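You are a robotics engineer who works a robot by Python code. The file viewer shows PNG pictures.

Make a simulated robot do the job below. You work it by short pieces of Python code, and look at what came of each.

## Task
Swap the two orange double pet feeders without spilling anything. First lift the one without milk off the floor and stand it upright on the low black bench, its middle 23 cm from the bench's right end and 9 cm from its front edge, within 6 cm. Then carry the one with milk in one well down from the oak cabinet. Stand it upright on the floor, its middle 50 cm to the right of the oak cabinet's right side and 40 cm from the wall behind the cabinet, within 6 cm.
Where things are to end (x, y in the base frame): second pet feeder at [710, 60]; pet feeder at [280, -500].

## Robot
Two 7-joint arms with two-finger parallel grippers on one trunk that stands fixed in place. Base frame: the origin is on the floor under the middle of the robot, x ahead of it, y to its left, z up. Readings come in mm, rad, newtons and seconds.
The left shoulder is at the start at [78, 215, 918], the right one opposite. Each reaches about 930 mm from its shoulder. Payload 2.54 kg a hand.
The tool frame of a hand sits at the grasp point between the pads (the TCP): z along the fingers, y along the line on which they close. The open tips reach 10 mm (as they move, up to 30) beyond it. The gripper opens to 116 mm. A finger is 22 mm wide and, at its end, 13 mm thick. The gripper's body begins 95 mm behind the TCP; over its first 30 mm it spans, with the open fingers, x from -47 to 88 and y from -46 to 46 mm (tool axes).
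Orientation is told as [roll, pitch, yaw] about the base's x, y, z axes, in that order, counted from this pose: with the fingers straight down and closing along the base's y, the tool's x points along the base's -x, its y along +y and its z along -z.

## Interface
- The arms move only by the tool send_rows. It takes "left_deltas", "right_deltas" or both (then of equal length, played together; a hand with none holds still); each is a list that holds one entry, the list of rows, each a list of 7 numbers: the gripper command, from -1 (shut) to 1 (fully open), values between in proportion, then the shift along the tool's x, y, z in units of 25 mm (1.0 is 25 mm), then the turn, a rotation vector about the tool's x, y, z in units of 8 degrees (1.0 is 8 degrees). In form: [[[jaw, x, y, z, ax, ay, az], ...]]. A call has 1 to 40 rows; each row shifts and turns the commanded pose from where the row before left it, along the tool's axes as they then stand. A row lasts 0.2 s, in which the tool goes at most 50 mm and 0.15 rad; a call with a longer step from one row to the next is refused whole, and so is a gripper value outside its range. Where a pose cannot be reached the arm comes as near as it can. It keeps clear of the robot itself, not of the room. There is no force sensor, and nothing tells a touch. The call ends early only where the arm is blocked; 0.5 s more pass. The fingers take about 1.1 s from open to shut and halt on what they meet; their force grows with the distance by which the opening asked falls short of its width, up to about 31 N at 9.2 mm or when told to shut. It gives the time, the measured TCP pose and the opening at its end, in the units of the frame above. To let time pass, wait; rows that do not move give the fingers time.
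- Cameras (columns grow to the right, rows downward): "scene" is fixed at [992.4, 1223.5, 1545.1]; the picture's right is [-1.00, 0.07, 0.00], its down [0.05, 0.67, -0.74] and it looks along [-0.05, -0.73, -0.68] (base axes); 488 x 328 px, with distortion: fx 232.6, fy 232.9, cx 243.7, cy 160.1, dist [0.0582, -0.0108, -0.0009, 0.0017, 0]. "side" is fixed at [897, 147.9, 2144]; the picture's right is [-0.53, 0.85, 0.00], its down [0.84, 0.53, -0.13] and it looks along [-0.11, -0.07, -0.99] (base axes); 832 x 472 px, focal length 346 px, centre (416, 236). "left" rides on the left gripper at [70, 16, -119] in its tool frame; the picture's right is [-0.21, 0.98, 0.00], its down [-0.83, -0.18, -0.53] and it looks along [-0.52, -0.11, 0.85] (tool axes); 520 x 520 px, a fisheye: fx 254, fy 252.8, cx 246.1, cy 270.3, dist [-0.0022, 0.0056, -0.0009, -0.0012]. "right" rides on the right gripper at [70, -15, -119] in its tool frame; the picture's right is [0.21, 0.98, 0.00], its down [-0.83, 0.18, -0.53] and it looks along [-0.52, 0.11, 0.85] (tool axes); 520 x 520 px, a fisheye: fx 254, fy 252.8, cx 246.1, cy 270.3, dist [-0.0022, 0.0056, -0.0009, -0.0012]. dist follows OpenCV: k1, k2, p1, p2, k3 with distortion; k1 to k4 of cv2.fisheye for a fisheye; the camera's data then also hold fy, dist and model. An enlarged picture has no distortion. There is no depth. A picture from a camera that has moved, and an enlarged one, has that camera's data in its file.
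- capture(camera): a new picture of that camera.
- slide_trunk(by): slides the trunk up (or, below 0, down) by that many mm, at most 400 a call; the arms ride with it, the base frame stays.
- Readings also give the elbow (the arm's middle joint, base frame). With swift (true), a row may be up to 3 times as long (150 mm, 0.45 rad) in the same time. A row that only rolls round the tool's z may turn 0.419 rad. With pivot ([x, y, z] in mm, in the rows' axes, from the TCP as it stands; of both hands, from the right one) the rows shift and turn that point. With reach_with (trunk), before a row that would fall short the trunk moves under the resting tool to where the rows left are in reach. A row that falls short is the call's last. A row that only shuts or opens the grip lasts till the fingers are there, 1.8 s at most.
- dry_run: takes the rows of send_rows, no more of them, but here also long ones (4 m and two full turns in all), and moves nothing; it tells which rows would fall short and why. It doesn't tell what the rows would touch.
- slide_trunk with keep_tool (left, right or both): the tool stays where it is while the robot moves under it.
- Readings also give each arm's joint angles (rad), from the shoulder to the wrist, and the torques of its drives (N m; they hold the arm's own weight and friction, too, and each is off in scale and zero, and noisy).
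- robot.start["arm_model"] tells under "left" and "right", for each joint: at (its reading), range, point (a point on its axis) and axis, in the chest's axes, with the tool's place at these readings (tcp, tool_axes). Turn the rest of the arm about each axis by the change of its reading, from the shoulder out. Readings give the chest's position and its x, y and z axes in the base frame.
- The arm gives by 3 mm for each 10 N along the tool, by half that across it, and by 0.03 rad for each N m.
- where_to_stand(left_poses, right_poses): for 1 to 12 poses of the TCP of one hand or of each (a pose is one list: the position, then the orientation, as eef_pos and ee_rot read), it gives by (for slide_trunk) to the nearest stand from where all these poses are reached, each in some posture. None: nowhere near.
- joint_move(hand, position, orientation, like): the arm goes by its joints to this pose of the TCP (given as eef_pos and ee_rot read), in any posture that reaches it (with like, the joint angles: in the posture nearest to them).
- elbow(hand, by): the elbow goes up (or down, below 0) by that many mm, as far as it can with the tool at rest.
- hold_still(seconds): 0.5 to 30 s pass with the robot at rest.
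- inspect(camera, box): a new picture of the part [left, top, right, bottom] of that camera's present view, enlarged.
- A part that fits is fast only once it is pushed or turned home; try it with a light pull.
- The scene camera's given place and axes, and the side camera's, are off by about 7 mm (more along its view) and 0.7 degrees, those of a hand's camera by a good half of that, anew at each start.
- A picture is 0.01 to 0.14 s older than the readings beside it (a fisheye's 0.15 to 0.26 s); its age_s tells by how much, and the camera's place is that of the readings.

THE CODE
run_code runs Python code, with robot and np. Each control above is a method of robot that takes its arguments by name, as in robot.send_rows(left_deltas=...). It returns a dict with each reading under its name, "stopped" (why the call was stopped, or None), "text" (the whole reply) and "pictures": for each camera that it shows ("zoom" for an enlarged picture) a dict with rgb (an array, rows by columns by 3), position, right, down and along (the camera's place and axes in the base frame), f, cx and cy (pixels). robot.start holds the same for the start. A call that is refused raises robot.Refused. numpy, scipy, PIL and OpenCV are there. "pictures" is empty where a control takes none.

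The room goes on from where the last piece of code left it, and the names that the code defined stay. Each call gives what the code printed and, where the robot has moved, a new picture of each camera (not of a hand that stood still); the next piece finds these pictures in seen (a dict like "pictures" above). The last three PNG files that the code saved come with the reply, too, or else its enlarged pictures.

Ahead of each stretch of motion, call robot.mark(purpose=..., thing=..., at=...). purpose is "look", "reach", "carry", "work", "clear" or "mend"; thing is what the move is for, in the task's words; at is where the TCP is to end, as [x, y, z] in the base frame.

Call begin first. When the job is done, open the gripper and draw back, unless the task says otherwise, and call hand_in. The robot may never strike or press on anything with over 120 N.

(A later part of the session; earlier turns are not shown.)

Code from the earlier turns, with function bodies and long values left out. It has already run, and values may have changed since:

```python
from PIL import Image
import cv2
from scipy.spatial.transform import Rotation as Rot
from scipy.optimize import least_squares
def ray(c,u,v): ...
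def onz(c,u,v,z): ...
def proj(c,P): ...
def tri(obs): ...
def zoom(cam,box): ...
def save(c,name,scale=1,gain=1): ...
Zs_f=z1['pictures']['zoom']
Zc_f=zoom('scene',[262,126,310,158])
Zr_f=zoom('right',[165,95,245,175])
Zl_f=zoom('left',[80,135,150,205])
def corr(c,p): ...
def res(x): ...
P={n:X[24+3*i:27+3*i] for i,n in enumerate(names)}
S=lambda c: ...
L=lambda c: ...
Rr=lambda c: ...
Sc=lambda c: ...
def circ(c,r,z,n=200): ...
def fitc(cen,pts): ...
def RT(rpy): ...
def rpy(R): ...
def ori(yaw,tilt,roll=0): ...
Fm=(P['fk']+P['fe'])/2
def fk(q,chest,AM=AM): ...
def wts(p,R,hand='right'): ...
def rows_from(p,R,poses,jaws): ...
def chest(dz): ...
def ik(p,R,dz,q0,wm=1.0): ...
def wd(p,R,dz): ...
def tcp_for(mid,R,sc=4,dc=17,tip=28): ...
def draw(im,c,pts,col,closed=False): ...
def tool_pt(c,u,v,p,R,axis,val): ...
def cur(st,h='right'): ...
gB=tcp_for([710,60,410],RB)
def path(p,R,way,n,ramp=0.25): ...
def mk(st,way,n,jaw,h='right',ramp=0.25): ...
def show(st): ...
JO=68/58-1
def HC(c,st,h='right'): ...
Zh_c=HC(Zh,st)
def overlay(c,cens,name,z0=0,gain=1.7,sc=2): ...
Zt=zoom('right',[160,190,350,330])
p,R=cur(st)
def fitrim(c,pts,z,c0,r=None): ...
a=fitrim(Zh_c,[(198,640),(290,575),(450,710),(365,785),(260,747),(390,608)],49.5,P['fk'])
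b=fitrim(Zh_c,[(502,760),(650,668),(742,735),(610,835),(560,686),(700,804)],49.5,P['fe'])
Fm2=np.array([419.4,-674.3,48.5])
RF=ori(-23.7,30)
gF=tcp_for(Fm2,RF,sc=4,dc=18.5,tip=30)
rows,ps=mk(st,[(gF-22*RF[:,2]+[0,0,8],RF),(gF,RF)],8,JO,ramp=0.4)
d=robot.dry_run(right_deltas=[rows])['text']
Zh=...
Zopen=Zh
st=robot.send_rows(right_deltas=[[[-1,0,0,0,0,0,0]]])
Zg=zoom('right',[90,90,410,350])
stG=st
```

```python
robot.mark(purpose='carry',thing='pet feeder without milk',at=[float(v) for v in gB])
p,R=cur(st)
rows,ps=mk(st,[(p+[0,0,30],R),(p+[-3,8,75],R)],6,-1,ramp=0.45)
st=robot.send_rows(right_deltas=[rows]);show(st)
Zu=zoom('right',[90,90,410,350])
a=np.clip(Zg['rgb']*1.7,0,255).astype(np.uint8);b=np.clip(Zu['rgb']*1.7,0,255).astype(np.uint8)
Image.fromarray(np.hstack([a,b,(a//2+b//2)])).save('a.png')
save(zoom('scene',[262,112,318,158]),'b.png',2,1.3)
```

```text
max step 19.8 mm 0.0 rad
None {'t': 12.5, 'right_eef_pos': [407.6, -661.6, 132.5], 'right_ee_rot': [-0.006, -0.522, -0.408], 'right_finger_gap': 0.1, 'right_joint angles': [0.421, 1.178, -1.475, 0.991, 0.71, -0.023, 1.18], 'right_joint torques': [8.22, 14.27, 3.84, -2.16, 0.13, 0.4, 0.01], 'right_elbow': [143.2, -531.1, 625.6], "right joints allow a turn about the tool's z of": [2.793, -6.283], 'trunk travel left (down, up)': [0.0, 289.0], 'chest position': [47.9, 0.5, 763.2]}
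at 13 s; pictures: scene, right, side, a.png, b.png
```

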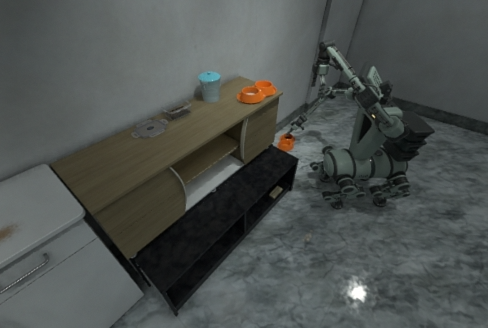

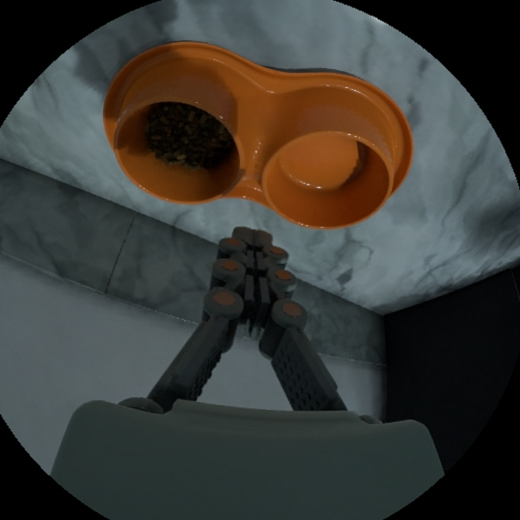

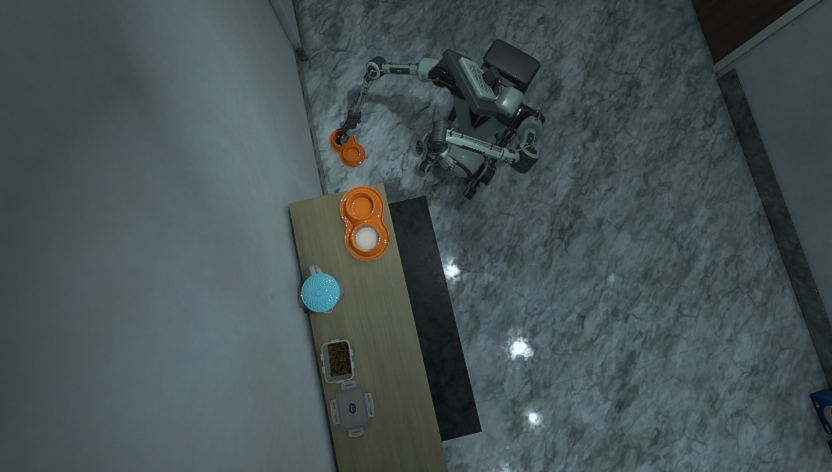

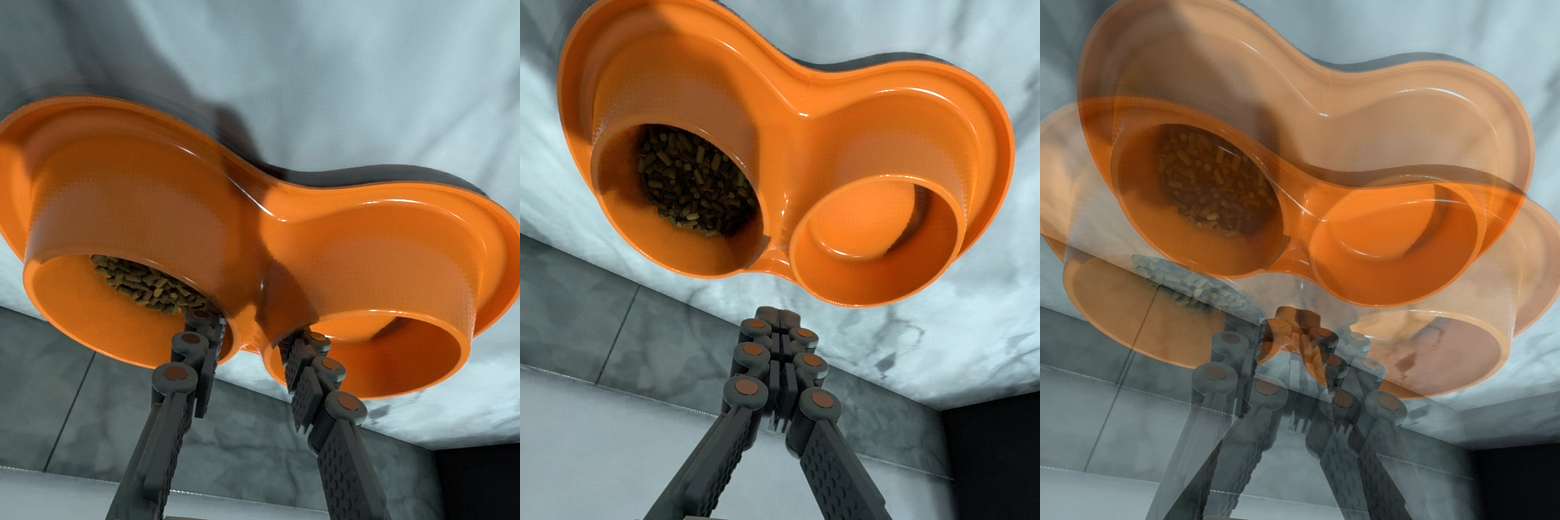

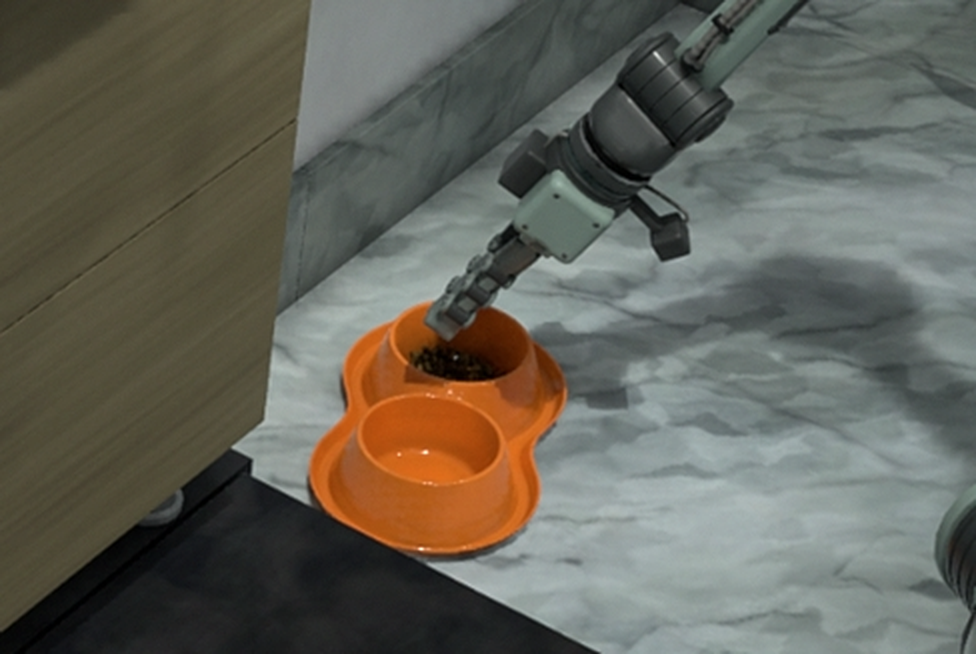

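```python
Zs2=zoom('side',[310,115,380,185]); Zh2=zoom('right',[95,20,425,270]); Zk=zoom('right',[120,85,250,205])
Image.fromarray(np.vstack([np.clip(Zs_f['rgb']*1.6,0,255),np.clip(Zs2['rgb']*1.6,0,255)]).astype(np.uint8)).save('a.png')
overlay(HC(Zh2,st),[Fm2+k*60*RF[:,1] for k in(-1,1)],'b.png'); save(Zk,'c.png',2,2.8)
```

```text
at 13 s; pictures: a.png, b.png, c.png
```

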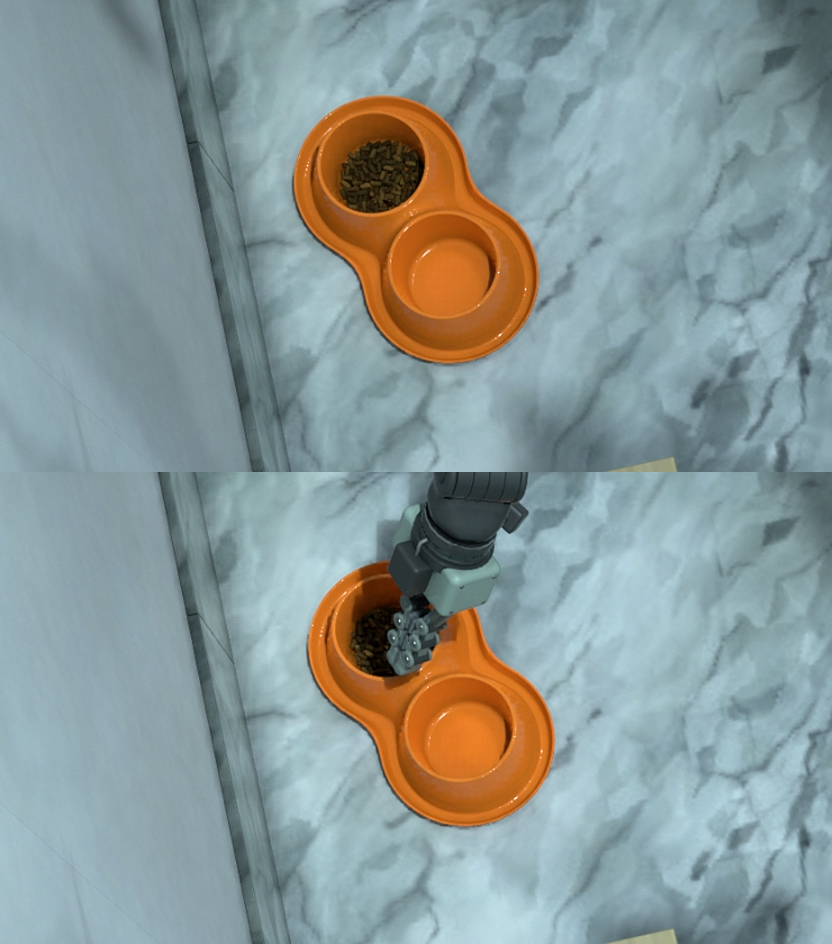

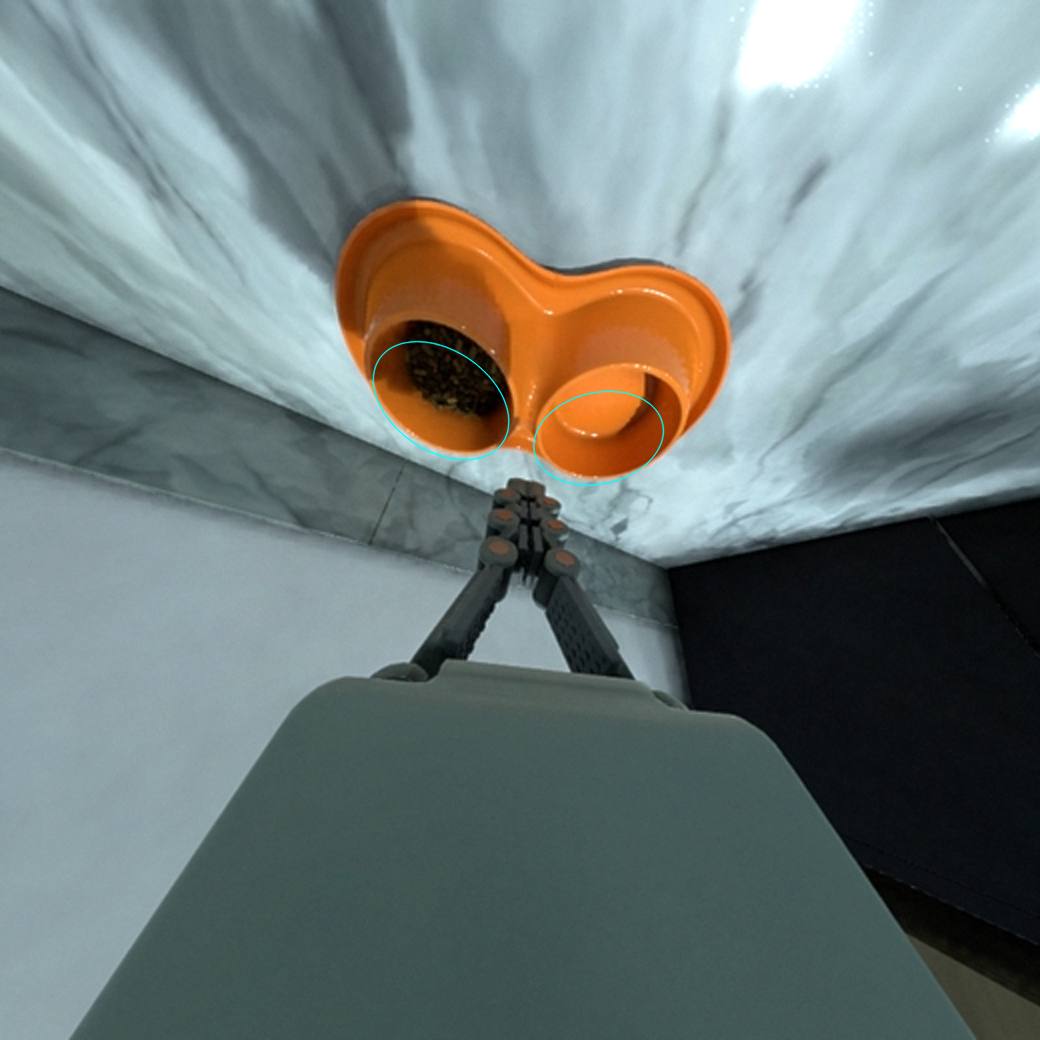

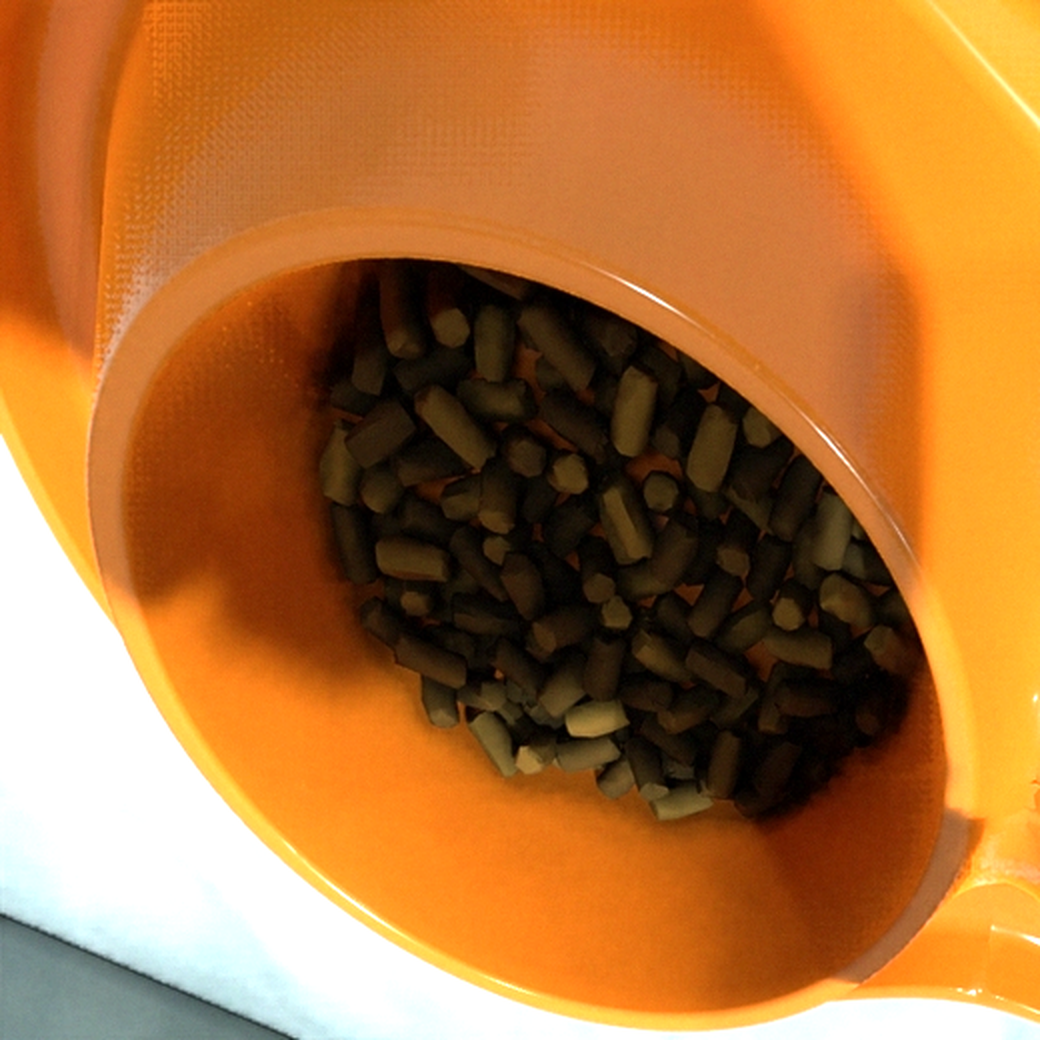

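```python
from scipy import ndimage as ndi
def sil(c,step=3):
    im=c['rgb'].astype(float); im=cv2.GaussianBlur(im,(0,0),0.8)
    k=(im[...,0]-im[...,2])/(im[...,0]+im[...,2]+8)
    m=(k>0.42)&(im[...,0]>45)
    lab,nl=ndi.label(m); m=lab==(np.argmax(np.bincount(lab.ravel())[1:])+1); m=ndi.binary_fill_holes(m)
    up=cv2.resize(cv2.GaussianBlur(m.astype(np.float32),(0,0),1.0),None,fx=4,fy=4,interpolation=cv2.INTER_LINEAR)>0.5
    cs,_=cv2.findContours(up.astype(np.uint8),cv2.RETR_EXTERNAL,cv2.CHAIN_APPROX_NONE)
    q=(max(cs,key=len)[::step*4,0]+.5)/4
    h,w=m.shape
    return q[(q[:,0]>3)&(q[:,1]>3)&(q[:,0]<w-3)&(q[:,1]<h-3)]
def curves(sh,pose,n=120):
    # feeder frame: x = across (s), y = long axis, z up, origin at the bottom middle
    cw,ro,H,ct,rt,ht=sh; out=[]
    Rf=Rot.from_euler('xyz',pose[3:6]).as_matrix()
    for k in(-1,1):
        a=np.linspace(0,2*np.pi,n); out.append(np.stack([ro*np.cos(a),k*cw+ro*np.sin(a),np.full(n,H)],1)@Rf.T+pose[:3])
        a=np.linspace(-0.3,np.pi+0.3,n); out.append(np.stack([rt*np.cos(a),k*(ct+rt*np.sin(a)),np.full(n,ht)],1)@Rf.T+pose[:3])
    return out
def sres(c,q,sh,pose):
    best=np.full(len(q),1e9);sg=np.zeros(len(q))
    for j,cv in enumerate(curves(sh,pose)):
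        uv=proj(c,cv);A=uv[:-1];B=uv[1:]-A
        t=np.clip(((q[:,None]-A)*B).sum(2)/(B*B).sum(1),0,1);D=q[:,None]-A-t[...,None]*B;d=np.linalg.norm(D,axis=2);i=d.argmin(1);ar=np.arange(len(q))
        dd=d[ar,i];s_=np.sign(B[i,0]*D[ar,i,1]-B[i,1]*D[ar,i,0]);u=dd<best;best[u]=dd[u];sg[u]=s_[u]
    return best*sg*np.linalg.norm(pose[:3]-c['position'])/c['f']
def drawfit(c,q,sh,pose,gain=1.6):
    im=np.clip(c['rgb']*gain,0,255).astype(np.uint8).copy()
    for cv in curves(sh,pose): draw(im,c,cv,(0,255,255))
    for u,v in q: im[int(v),int(u)]=(0,0,255)
    return im
Copen=HC(Zopen,stG);Cg=HC(Zg,stG)
views=[S(Zs_f),Rr(Zr_f),L(Zl_f),Sc(Zc_f),Zh_c,Copen]; Q=[sil(c) for c in views]
def f(x):
    pose=np.array([x[0],x[1],x[9],0,0,x[2]]); r=[]
    for i,(c,q) in enumerate(zip(views,Q)):
        ps_=pose.copy()
        if i<5: ps_[:3]+=x[10+3*i:13+3*i]; r+=list(x[10+3*i:13+3*i]/(1.5 if i<4 else .7))
        r+=list(sres(c,q,x[3:9],ps_))
    return np.array(r+[x[9]/0.5])
x0=np.concatenate([[419.4,-674,np.radians(-23.5),60.5,52.5,48.5,60.5,83,13,0],np.zeros(15)])
so=least_squares(f,x0,loss='cauchy',f_scale=0.5,x_scale=np.r_[1,1,.01,np.ones(22)],max_nfev=30)
print(so.x[:2],np.degrees(so.x[2]),so.x[3:10],so.x[10:].reshape(-1,3))
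SH=so.x[3:9];pose0=np.array([so.x[0],so.x[1],so.x[9],0,0,so.x[2]])
def fitpose(c,pose,free=(0,1,2,3,4,5),q=None):
    q=sil(c) if q is None else q; free=list(free)
    def g(x):
        p_=pose.copy();p_[free]=x;return sres(c,q,SH,p_)
    x=pose[free]
    for fs in (3,1,0.4):
        x=least_squares(g,x,loss='cauchy',f_scale=fs,x_scale=np.array([1,1,1,.01,.01,.01])[free]).x
    p_=pose.copy();p_[free]=x;return p_,np.median(abs(g(x))),q
ims=[]
for c in (Copen,Cg):
    p_,e,q=fitpose(c,pose0);print(p_[:3],np.degrees(p_[3:]),e);ims.append(drawfit(c,q,SH,p_))
Image.fromarray(np.hstack(ims)).resize((1820,910)).save('a.png')
```

```text
[ 422.69 -673.68] -23.098552306026125 [  60.5    51.47 -100.91   60.33   82.5  -138.03  146.76] [[-2.98  0.14 -2.59]
 [-1.57  1.25  1.61]
 [-1.71  0.53  1.72]
 [-0.19  9.63  9.58]
 [-0.41 -1.99 -0.58]]
[ 423.19 -673.34  146.76] [ -0.15   0.18 -23.15] 1.3801531946668528
[ 421.55 -672.81  148.36] [  0.03   0.14 -23.02] 1.4071089819396203
at 13 s; pictures: a.png
```

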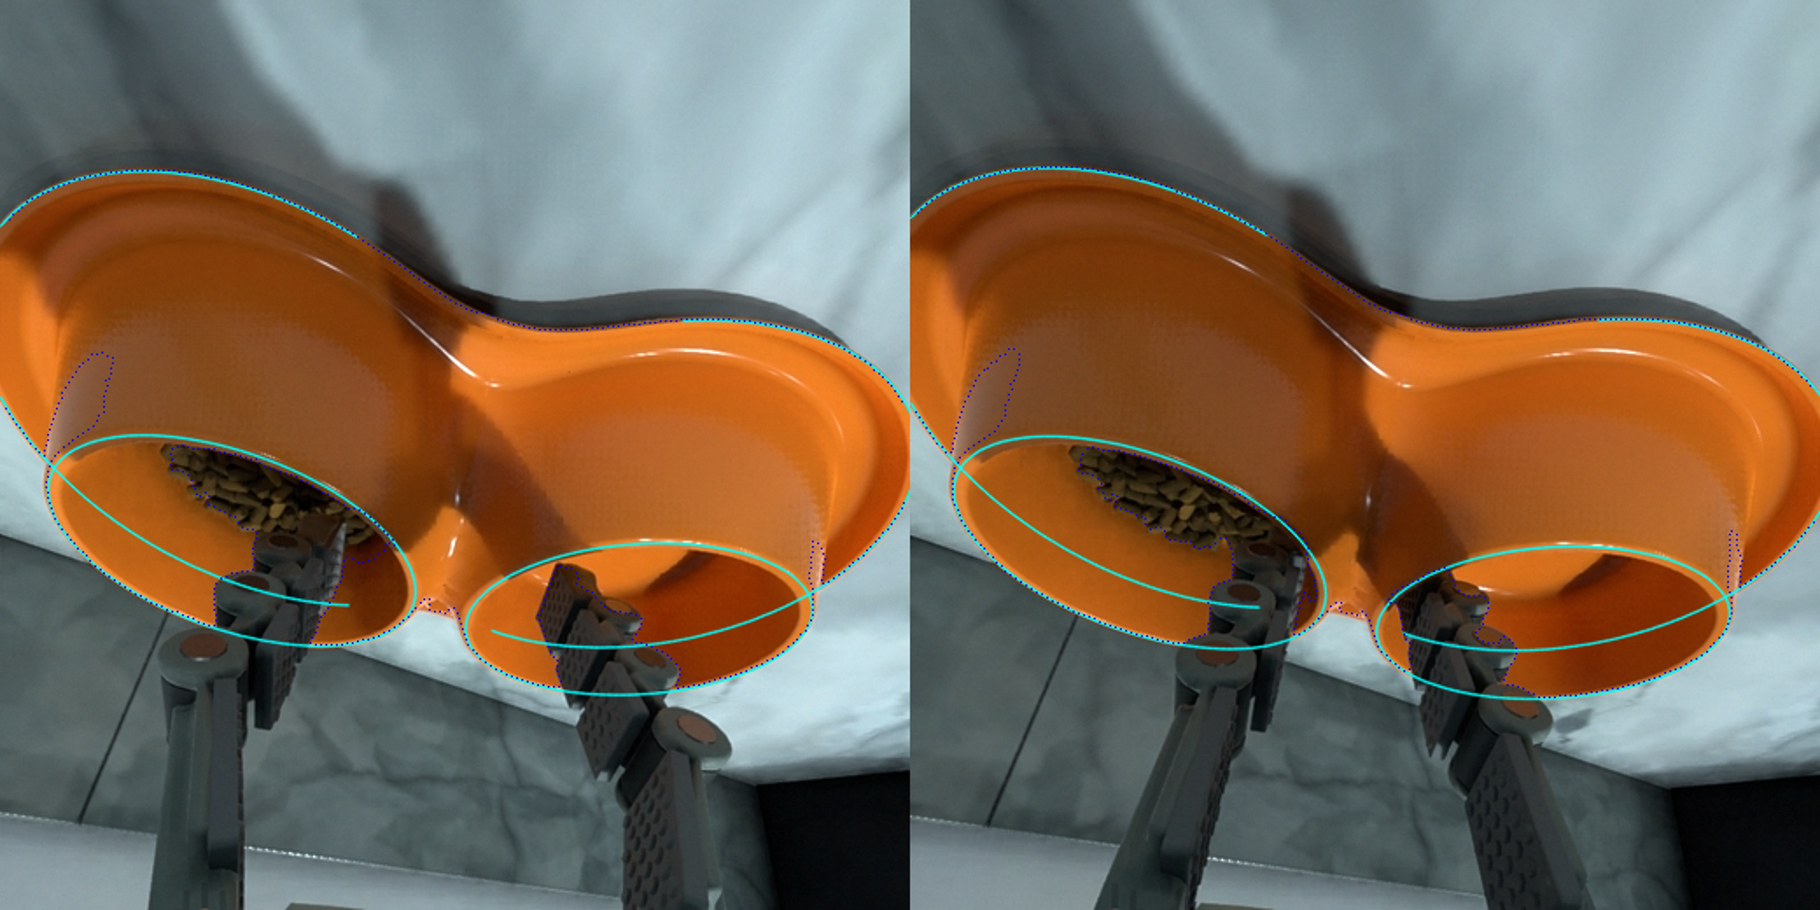

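```python
pG,RG=cur(stG)
def up(c,box,name=None,sc=5,gain=2.6):
    im=np.clip(c['rgb'][box[1]:box[3],box[0]:box[2]].astype(float)*gain,0,255).astype(np.uint8)
    return cv2.resize(im,None,fx=sc,fy=sc,interpolation=cv2.INTER_CUBIC)
Image.fromarray(up(Zg,[130,270,400,470])).save('a.png');Image.fromarray(up(Zopen,[80,270,430,470],sc=4)).save('b.png')
print('open')
for uv in ((322,620),(288,666),(232,738),(705,693),(740,749),(795,831)): print(tool_pt(Copen,uv[0]/2,uv[1]/2,pG,RG,0,12))
print('shut on bridge')
for uv in ((402,631),(381,677),(350,748),(634,676),(660,727),(692,801)): print(tool_pt(Cg,uv[0]/2,uv[1]/2,pG,RG,0,12))
print('shut');p,R=cur(st)
for uv in ((508,495),(504,515),(499,547),(550,501),(556,524),(563,559)): print(tool_pt(HC(Zh2,st),uv[0]/2,uv[1]/2,p,R,0,12))
```

```text
open
[ 12.   -44.84   2.33]
[ 12.   -45.26 -20.78]
[ 12.   -46.09 -45.74]
[12.   49.95  2.65]
[ 12.    50.19 -21.09]
[ 12.    51.26 -45.58]
shut on bridge
[ 12.   -26.73   5.55]
[ 12.   -27.52 -17.76]
[ 12.   -28.15 -42.71]
[12.   31.91  5.45]
[ 12.    33.1  -17.26]
[ 12.    33.15 -41.37]
shut
[ 12.   -10.84  -0.39]
[ 12.   -11.85 -21.36]
[ 12.   -12.46 -44.94]
[12.   12.71  2.04]
[ 12.    13.13 -21.  ]
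[ 12.    12.68 -45.78]
at 13 s; pictures: a.png, b.png
```

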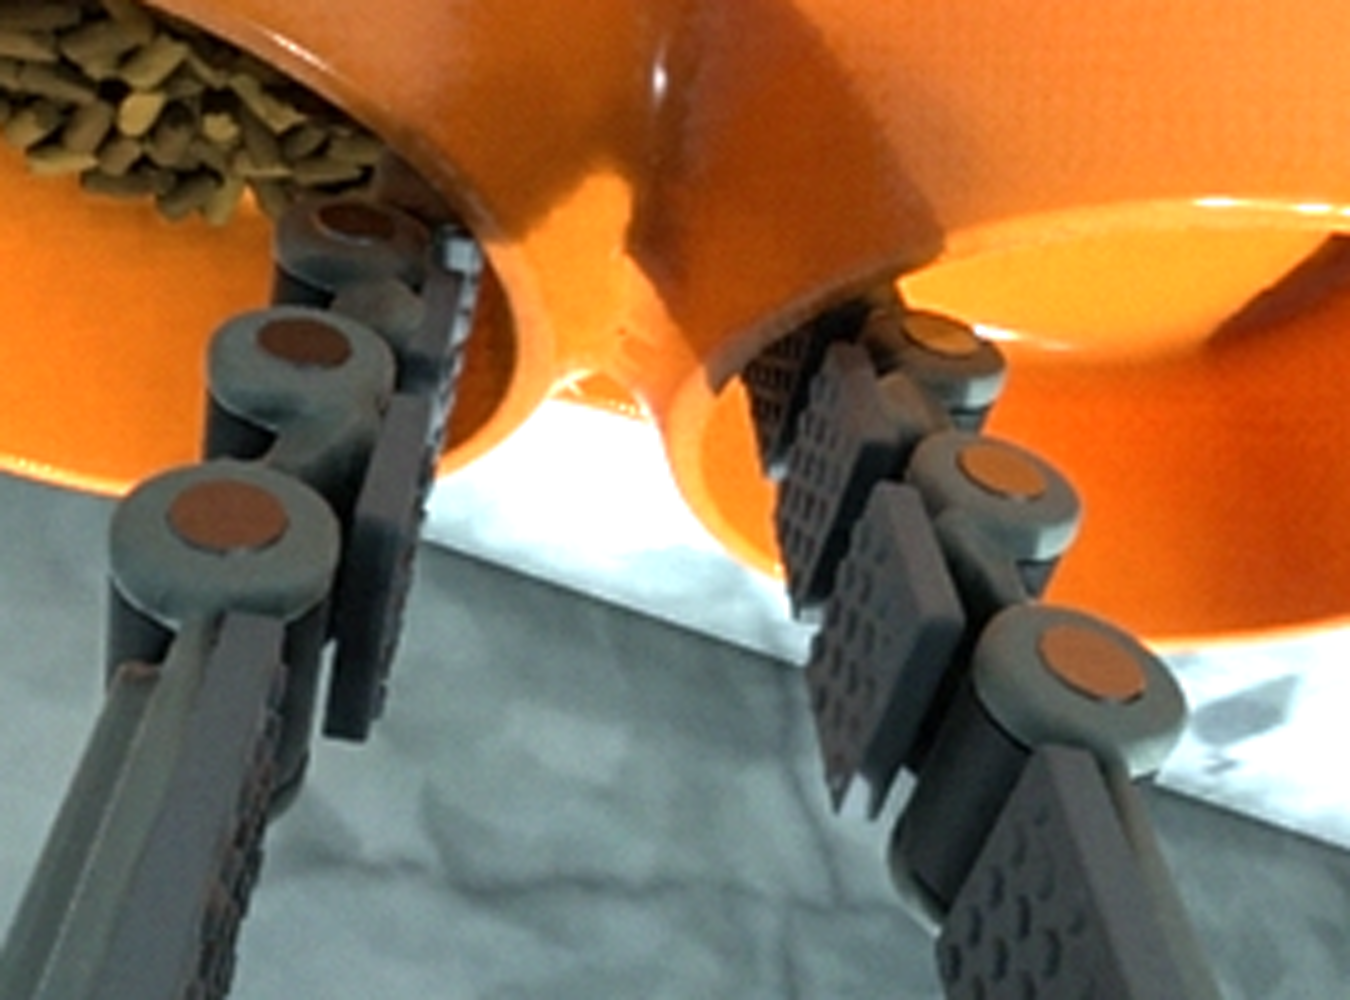

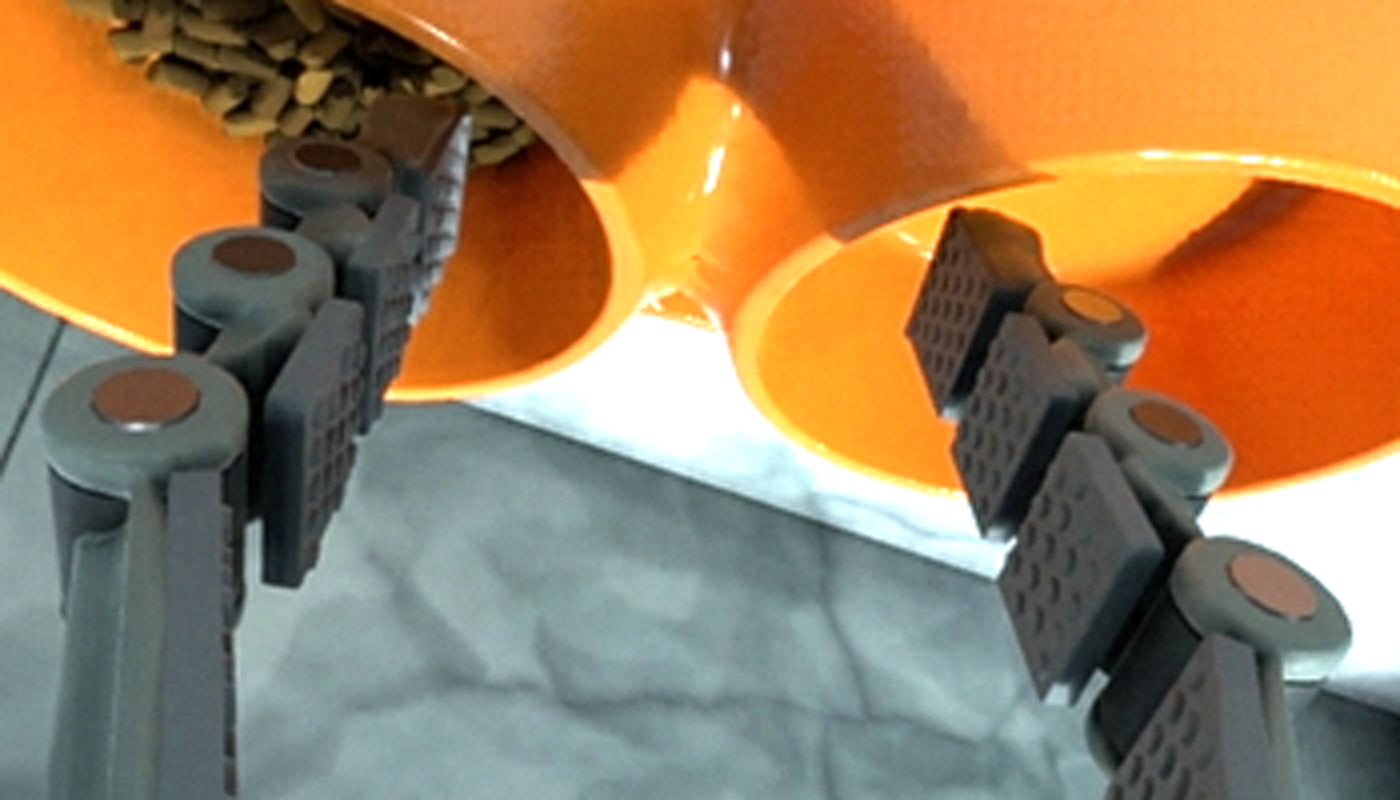

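```python
SH=np.array([60.4,51.5,45.9,60.4,82.5,8.7])
Zh3=zoom('right',[90,25,425,245]); C3=HC(Zh3,st)
pose1,e,q=fitpose(C3,np.array([407,-667,0,0,0,np.radians(-23)]),free=(0,1,2,5));print(pose1[:3],np.degrees(pose1[3:]),e)
Image.fromarray(drawfit(C3,q,SH,pose1)).resize((1040,1040)).save('a.png')
for nm,c in (('pre',Zh_c),('open',Copen),('shut',Cg),('side0',S(Zs_f)),('side1',S(Zs2))):
    p_,e,q=fitpose(c,np.array([421,-674,0,0,0,np.radians(-23)]) if nm!='side1' else pose1,free=(0,1,2,5) if nm[:4]!='side' else (0,1,5));print(nm,p_[:3],np.degrees(p_[3:]),e)
def grasp(pose,tilt,roll=0,sc=4.5,dc=21,dyaw=0):
    yaw=np.degrees(pose[5]); R=ori(yaw+dyaw,tilt,roll); h=np.array([np.cos(pose[5]),np.sin(pose[5]),0])
    return pose[:3]+[0,0,SH[2]-dc]+sc*h-30*R[:,2],R
for tilt in (10,15,18,20,22,25):
    print(tilt,[round(wd(*grasp(pose1,tilt,roll),-155),1) for roll in (0,-2,-4,-6)])
```

```text
[ 409.38 -667.19    0.76] [  0.     0.   -22.32] 0.4699961067177576
pre [ 422.6  -675.63   -0.68] [  0.     0.   -23.57] 0.2609597810598835
open [ 422.7  -673.69   -0.02] [  0.     0.   -23.08] 1.8278738763728453
shut [ 421.4  -672.6     1.55] [  0.     0.   -23.04] 1.899374492790469
side0 [ 420.29 -672.64    0.  ] [  0.     0.   -23.03] 0.26538332447917956
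side1 [ 405.79 -664.72    0.76] [  0.     0.   -22.22] 0.6729248693022475
10 [np.float64(709.3), np.float64(705.7), np.float64(702.4), np.float64(699.5)]
15 [np.float64(699.1), np.float64(695.4), np.float64(692.1), np.float64(689.2)]
18 [np.float64(694.1), np.float64(690.3), np.float64(687.0), np.float64(684.1)]
20 [np.float64(691.2), np.float64(687.4), np.float64(684.1), np.float64(681.2)]
22 [np.float64(688.7), np.float64(684.9), np.float64(681.6), np.float64(678.6)]
25 [np.float64(685.7), np.float64(681.9), np.float64(678.6), np.float64(675.6)]
at 13 s; pictures: a.png
```

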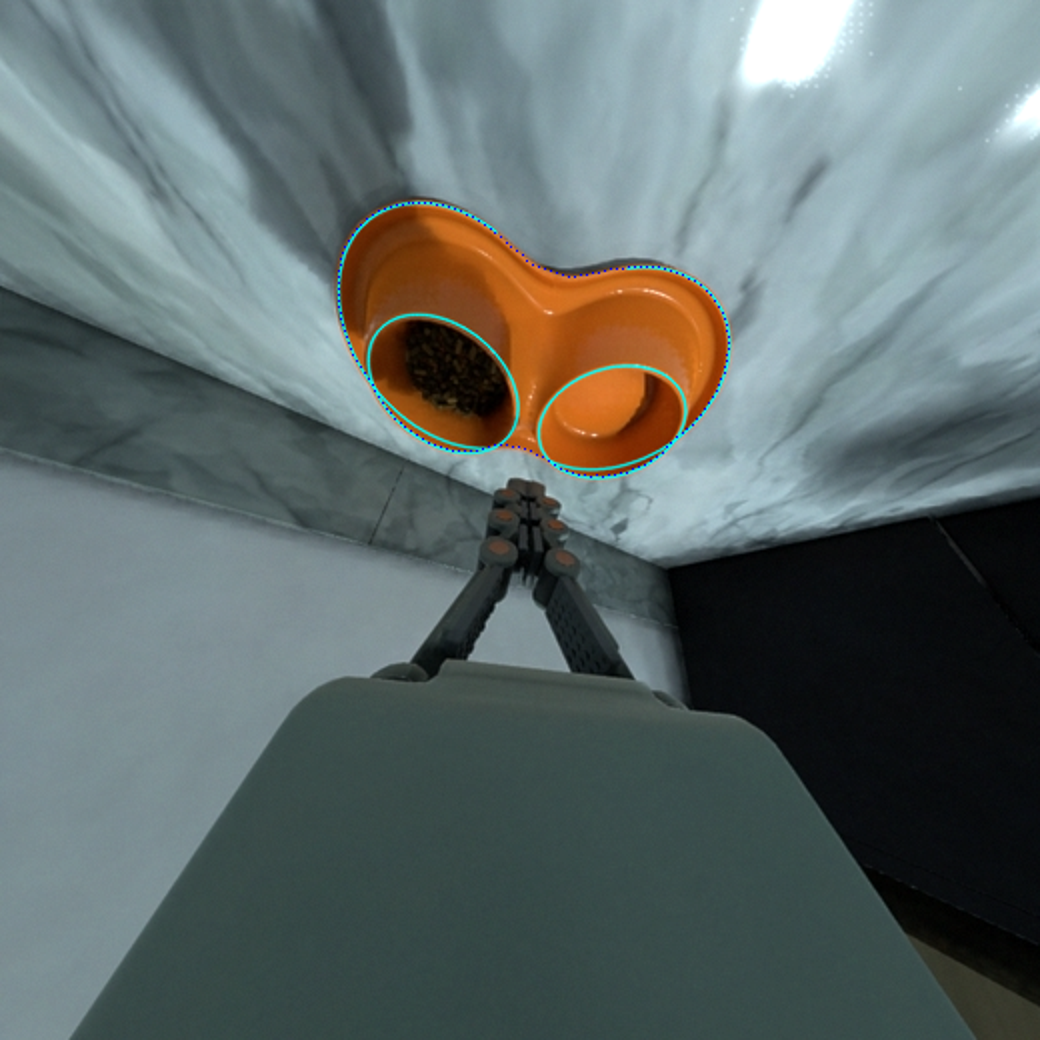

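```python
pose1[2]=0.3
g1,R1=grasp(pose1,21,-1.5,sc=4,dc=21.5,dyaw=-0.3);print(g1,wd(g1,R1,-155))
robot.mark(purpose='mend',thing='pet feeder without milk',at=[float(v) for v in g1])
rows,ps=mk(st,[(g1-45*R1[:,2]+[0,0,5],R1),(g1,R1)],11,JO,ramp=0.5)
print([round(float((p_+30*R_[:,2])[2])) for p_,R_ in ps])
d=robot.dry_run(right_deltas=[rows])['text'];print(d)
def look(st,pose,box=[90,90,410,350],free=(0,1,2,3,4,5),name='a.png'):
    c=HC(zoom('right',box),st); p_,e,q=fitpose(c,pose,free)
    p,R=cur(st); Rf=Rot.from_euler('xyz',p_[3:]).as_matrix(); tip=Rf.T@(p+30*R[:,2]-p_[:3])
    print('feeder',p_[:3],np.degrees(p_[3:]),'| tip s,y,depth',tip[0].round(2),tip[1].round(2),(SH[2]-tip[2]).round(2),'| tool z in feeder',np.degrees(np.arcsin((Rf.T@R[:,2])[:2])))
    Image.fromarray(drawfit(c,q,SH,p_)).resize((1040,1040),Image.LANCZOS).save(name)
    return p_,c
if d.startswith('every'):
    st=robot.send_rows(right_deltas=[rows]);show(st); pz,Co2=look(st,pose1)
```

```text
[ 403.46 -663.85   52.7 ] 687.2560880383052
max step 13.2 mm 0.047 rad
[106, 103, 97, 88, 78, 65, 52, 40, 31, 26, 25]
every row is in reach
None {'t': 15.3, 'right_eef_pos': [405.4, -663.3, 52.1], 'right_ee_rot': [-0.022, -0.37, -0.401], 'right_finger_gap': 67.7, 'right_joint angles': [0.604, 0.742, -2.403, 0.297, 0.644, 0.363, 1.981], 'right_joint torques': [10.22, 11.95, 0.22, -5.44, 0.32, -0.34, -0.04], 'right_elbow': [216.7, -440.9, 534.4], "right joints allow a turn about the tool's z of": [1.047, -5.236], 'trunk travel left (down, up)': [0.0, 289.0], 'chest position': [47.9, 0.5, 763.1]}
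feeder [ 408.   -666.97    2.42] [  0.18   1.48 -21.79] | tip s,y,depth 6.49 1.63 24.02 | tool z in feeder [22.64 -1.86]
at 15 s; pictures: scene, right, side, a.png
```

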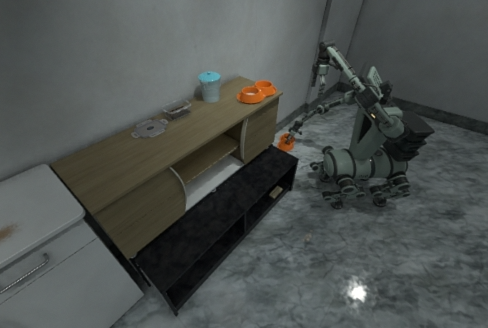

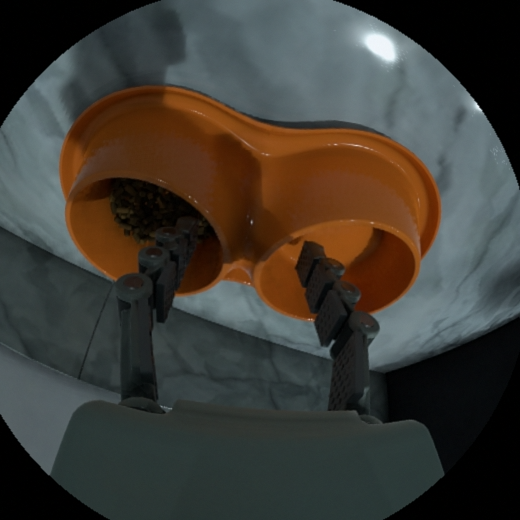

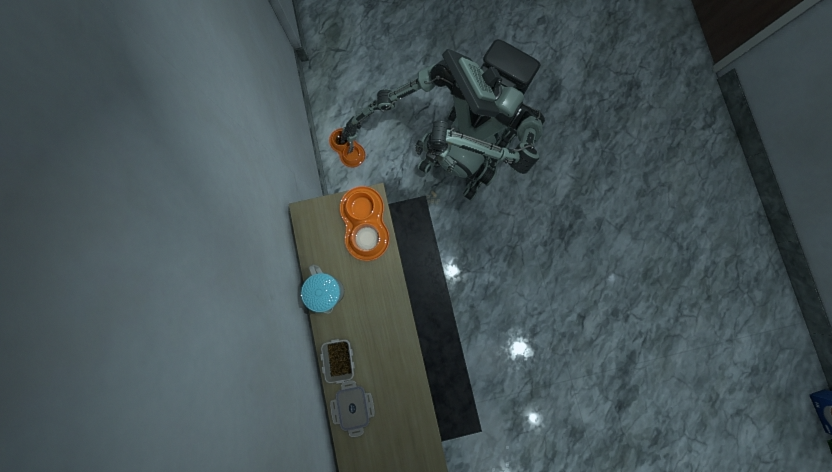

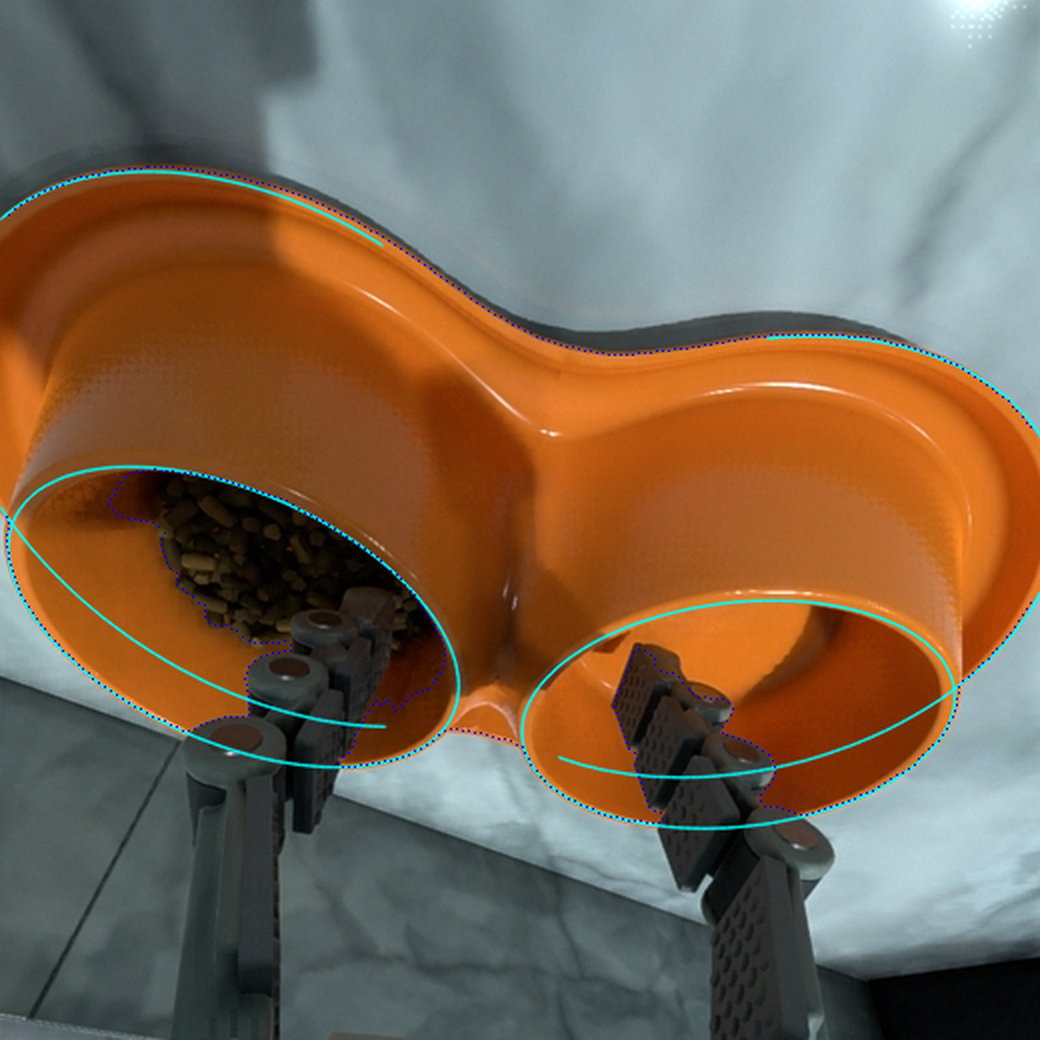

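```python
def vis_mask(c,pose):
    Rf=Rot.from_euler('xyz',pose[3:6]).as_matrix(); polys=[]
    for k in(-1,1):
        A=np.vstack([circ([0,k*SH[0]],SH[1]-1.0,SH[2],60),circ([0,k*SH[0]],66,SH[5],60)])@Rf.T+pose[:3]
        polys.append(cv2.convexHull(proj(c,A).astype(np.float32)))
        polys.append(cv2.convexHull(proj(c,circ([0,k*SH[3]],SH[4]-1.0,SH[5],90)@Rf.T+pose[:3]).astype(np.float32)))
    return [np.array([all(cv2.pointPolygonTest(pl,(float(u),float(v)),False)<0 for pl in polys) for u,v in proj(c,cv)]) for cv in curves(SH,pose)]
def sres2(c,q,pose,vm,sh=None):
    A=[];B=[]
    for cv,m in zip(curves(SH if sh is None else sh,pose),vm):
        uv=proj(c,cv);k=m[:-1]&m[1:];A.append(uv[:-1][k]);B.append((uv[1:]-uv[:-1])[k])
    A=np.vstack(A);B=np.vstack(B)
    t=np.clip(((q[:,None]-A)*B).sum(2)/(B*B).sum(1),0,1);D=q[:,None]-A-t[...,None]*B;d=np.linalg.norm(D,axis=2);i=d.argmin(1);ar=np.arange(len(q))
    return d[ar,i]*np.sign(B[i,0]*D[ar,i,1]-B[i,1]*D[ar,i,0])
def fitpose(c,pose,free=(0,1,2,3,4,5),q=None,scales=(10,4,1.5,0.7)):
    q0=sil(c) if q is None else q; free=list(free); pose=np.array(pose,float)
    for fs in scales:
        vm=vis_mask(c,pose); q=q0[abs(sres2(c,q0,pose,vm))<4*fs]
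        def g(x):
            p_=pose.copy();p_[free]=x;return sres2(c,q,p_,vm)
        pose[free]=least_squares(g,pose[free],loss='cauchy',f_scale=fs,x_scale=np.array([1,1,1,.01,.01,.01])[free]).x
    return pose,np.median(abs(g(pose[free]))),q
def rel(st,p_):
    p,R=cur(st); Rf=Rot.from_euler('xyz',p_[3:]).as_matrix(); tip=Rf.T@(p+30*R[:,2]-p_[:3])
    print('feeder',p_[:3],np.degrees(p_[3:]),'| tip s,y,depth',tip[0].round(2),tip[1].round(2),(SH[2]-tip[2]).round(2),'| tool z in feeder',np.degrees(np.arcsin((Rf.T@R[:,2])[:2])),'yaw',np.degrees(np.arcsin((Rf.T@R[:,1])[0])).round(1))
for c,s_,p0_ in ((Copen,stG,[422,-674,0,0,0,-.4]),(Cg,stG,[422,-674,0,0,0,-.4]),(Co2,st,pose1)):
    for fr in ((0,1,2,3,4,5),(0,1,2,5)):
        p_,e,q=fitpose(c,p0_,fr);rel(s_,p_);print(e,len(q))
def look(st,pose,box=[70,80,430,340],free=(0,1,2,3,4,5),name='a.png'):
    c=HC(zoom('right',box),st); p_,e,q=fitpose(c,pose,free); rel(st,p_);print('err',e,len(q))
    Image.fromarray(drawfit(c,q,SH,p_)).resize((1040,1040),Image.LANCZOS).save(name)
    return p_,c
pz,Co2=look(st,pose1)
```

```text
feeder [ 422.83 -673.51   -0.09] [ -0.16  -0.04 -23.17] | tip s,y,depth 1.85 -2.45 15.26 | tool z in feeder [30.09 -0.22] yaw 0.4
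0.368286757699842 265
feeder [ 422.75 -673.63   -0.09] [  0.     0.   -23.09] | tip s,y,depth 1.84 -2.22 15.26 | tool z in feeder [30.14 -0.4 ] yaw 0.5
0.4188666955413051 265
feeder [ 421.45 -672.55    1.54] [ -0.01  -0.05 -23.06] | tip s,y,depth 3.49 -2.72 16.89 | tool z in feeder [30.09 -0.41] yaw 0.5
0.32815920771961243 259
feeder [ 421.41 -672.53    1.55] [  0.     0.   -23.05] | tip s,y,depth 3.5 -2.71 16.9 | tool z in feeder [30.13 -0.42] yaw 0.5
0.338932476561572 259
feeder [ 408.56 -666.61    2.24] [  0.07   0.05 -22.13] | tip s,y,depth 6.64 1.08 24.0 | tool z in feeder [21.22 -1.63] yaw 1.3
0.32052050117152137 254
feeder [ 408.6  -666.56    2.23] [  0.     0.   -22.16] | tip s,y,depth 6.64 0.99 23.99 | tool z in feeder [21.17 -1.56] yaw 1.3
0.306758386844833 255
feeder [ 408.57 -666.51    2.19] [ -0.04   0.31 -22.15] | tip s,y,depth 6.57 0.94 23.92 | tool z in feeder [21.48 -1.52] yaw 1.3
err 0.3183491034446575 271
at 15 s; pictures: a.png
```

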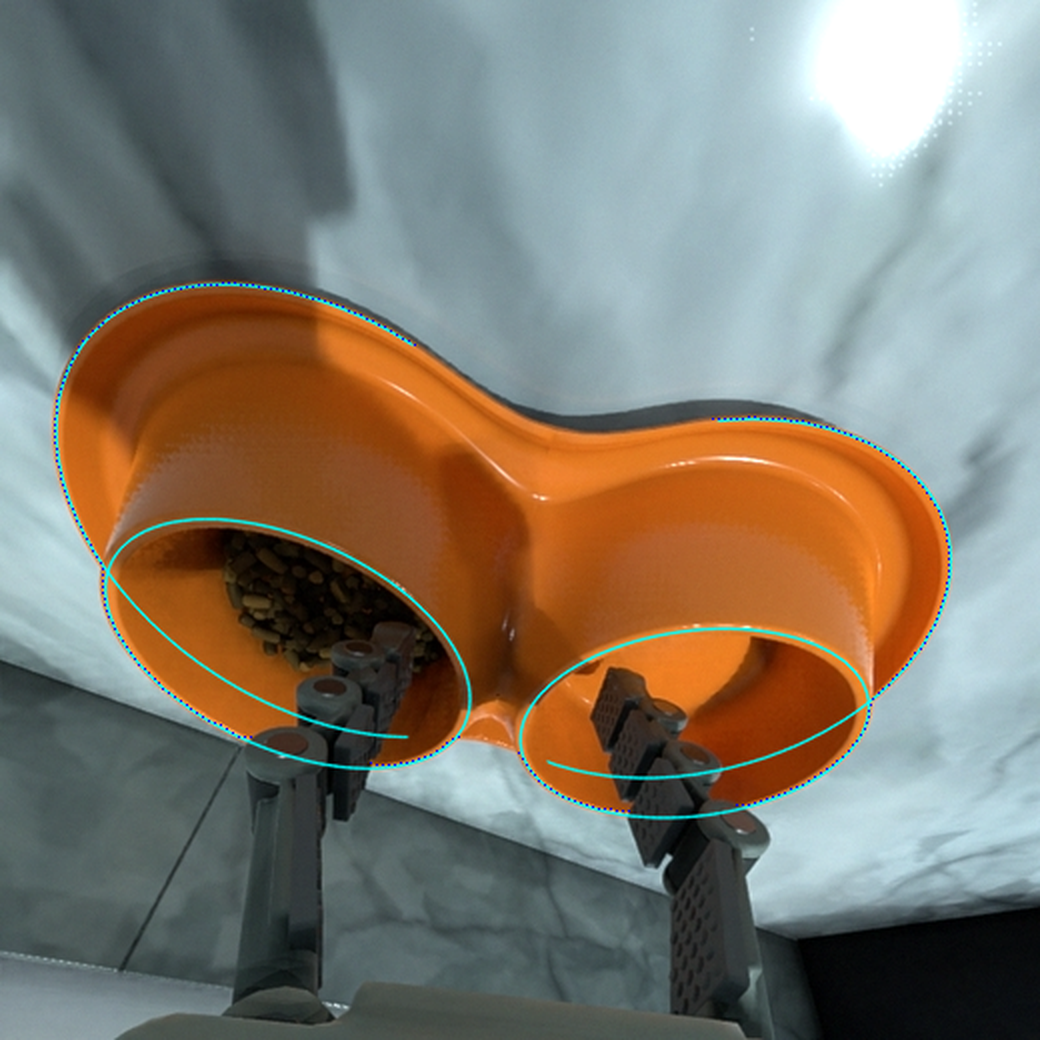

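```python
p,R=cur(st); Rf=Rot.from_euler('xyz',pz[3:]).as_matrix()
tgt=p+Rf@np.array([-2.3,-2.3,0.8]); R2=Rot.from_euler('z',0.9,degrees=True).as_matrix()@R
rows=rows_from(p,R,[(tgt,R2),(tgt,R2),(tgt,R2)],[-0.1,-0.2,-1])
st=robot.send_rows(right_deltas=[rows]);show(st); pz2,Cg2=look(st,pz); stG2=st
```

```text
None {'t': 16.9, 'right_eef_pos': [401.5, -664.9, 53.1], 'right_ee_rot': [-0.021, -0.371, -0.382], 'right_finger_gap': 35.8, 'right_joint angles': [0.599, 0.752, -2.388, 0.304, 0.649, 0.37, 1.944], 'right_joint torques': [9.63, 11.32, 0.34, -6.2, 0.34, -0.36, -0.12], 'right_elbow': [216.5, -443.2, 536.0], "right joints allow a turn about the tool's z of": [1.047, -5.236], 'trunk travel left (down, up)': [0.0, 289.0], 'chest position': [47.9, 0.5, 763.1]}
feeder [ 407.59 -664.96    1.28] [  0.06   0.11 -22.18] | tip s,y,depth 5.17 -2.79 22.02 | tool z in feeder [21.37 -1.16] yaw 0.1
err 0.2629407050731692 263
at 17 s; pictures: scene, right, side, a.png
```

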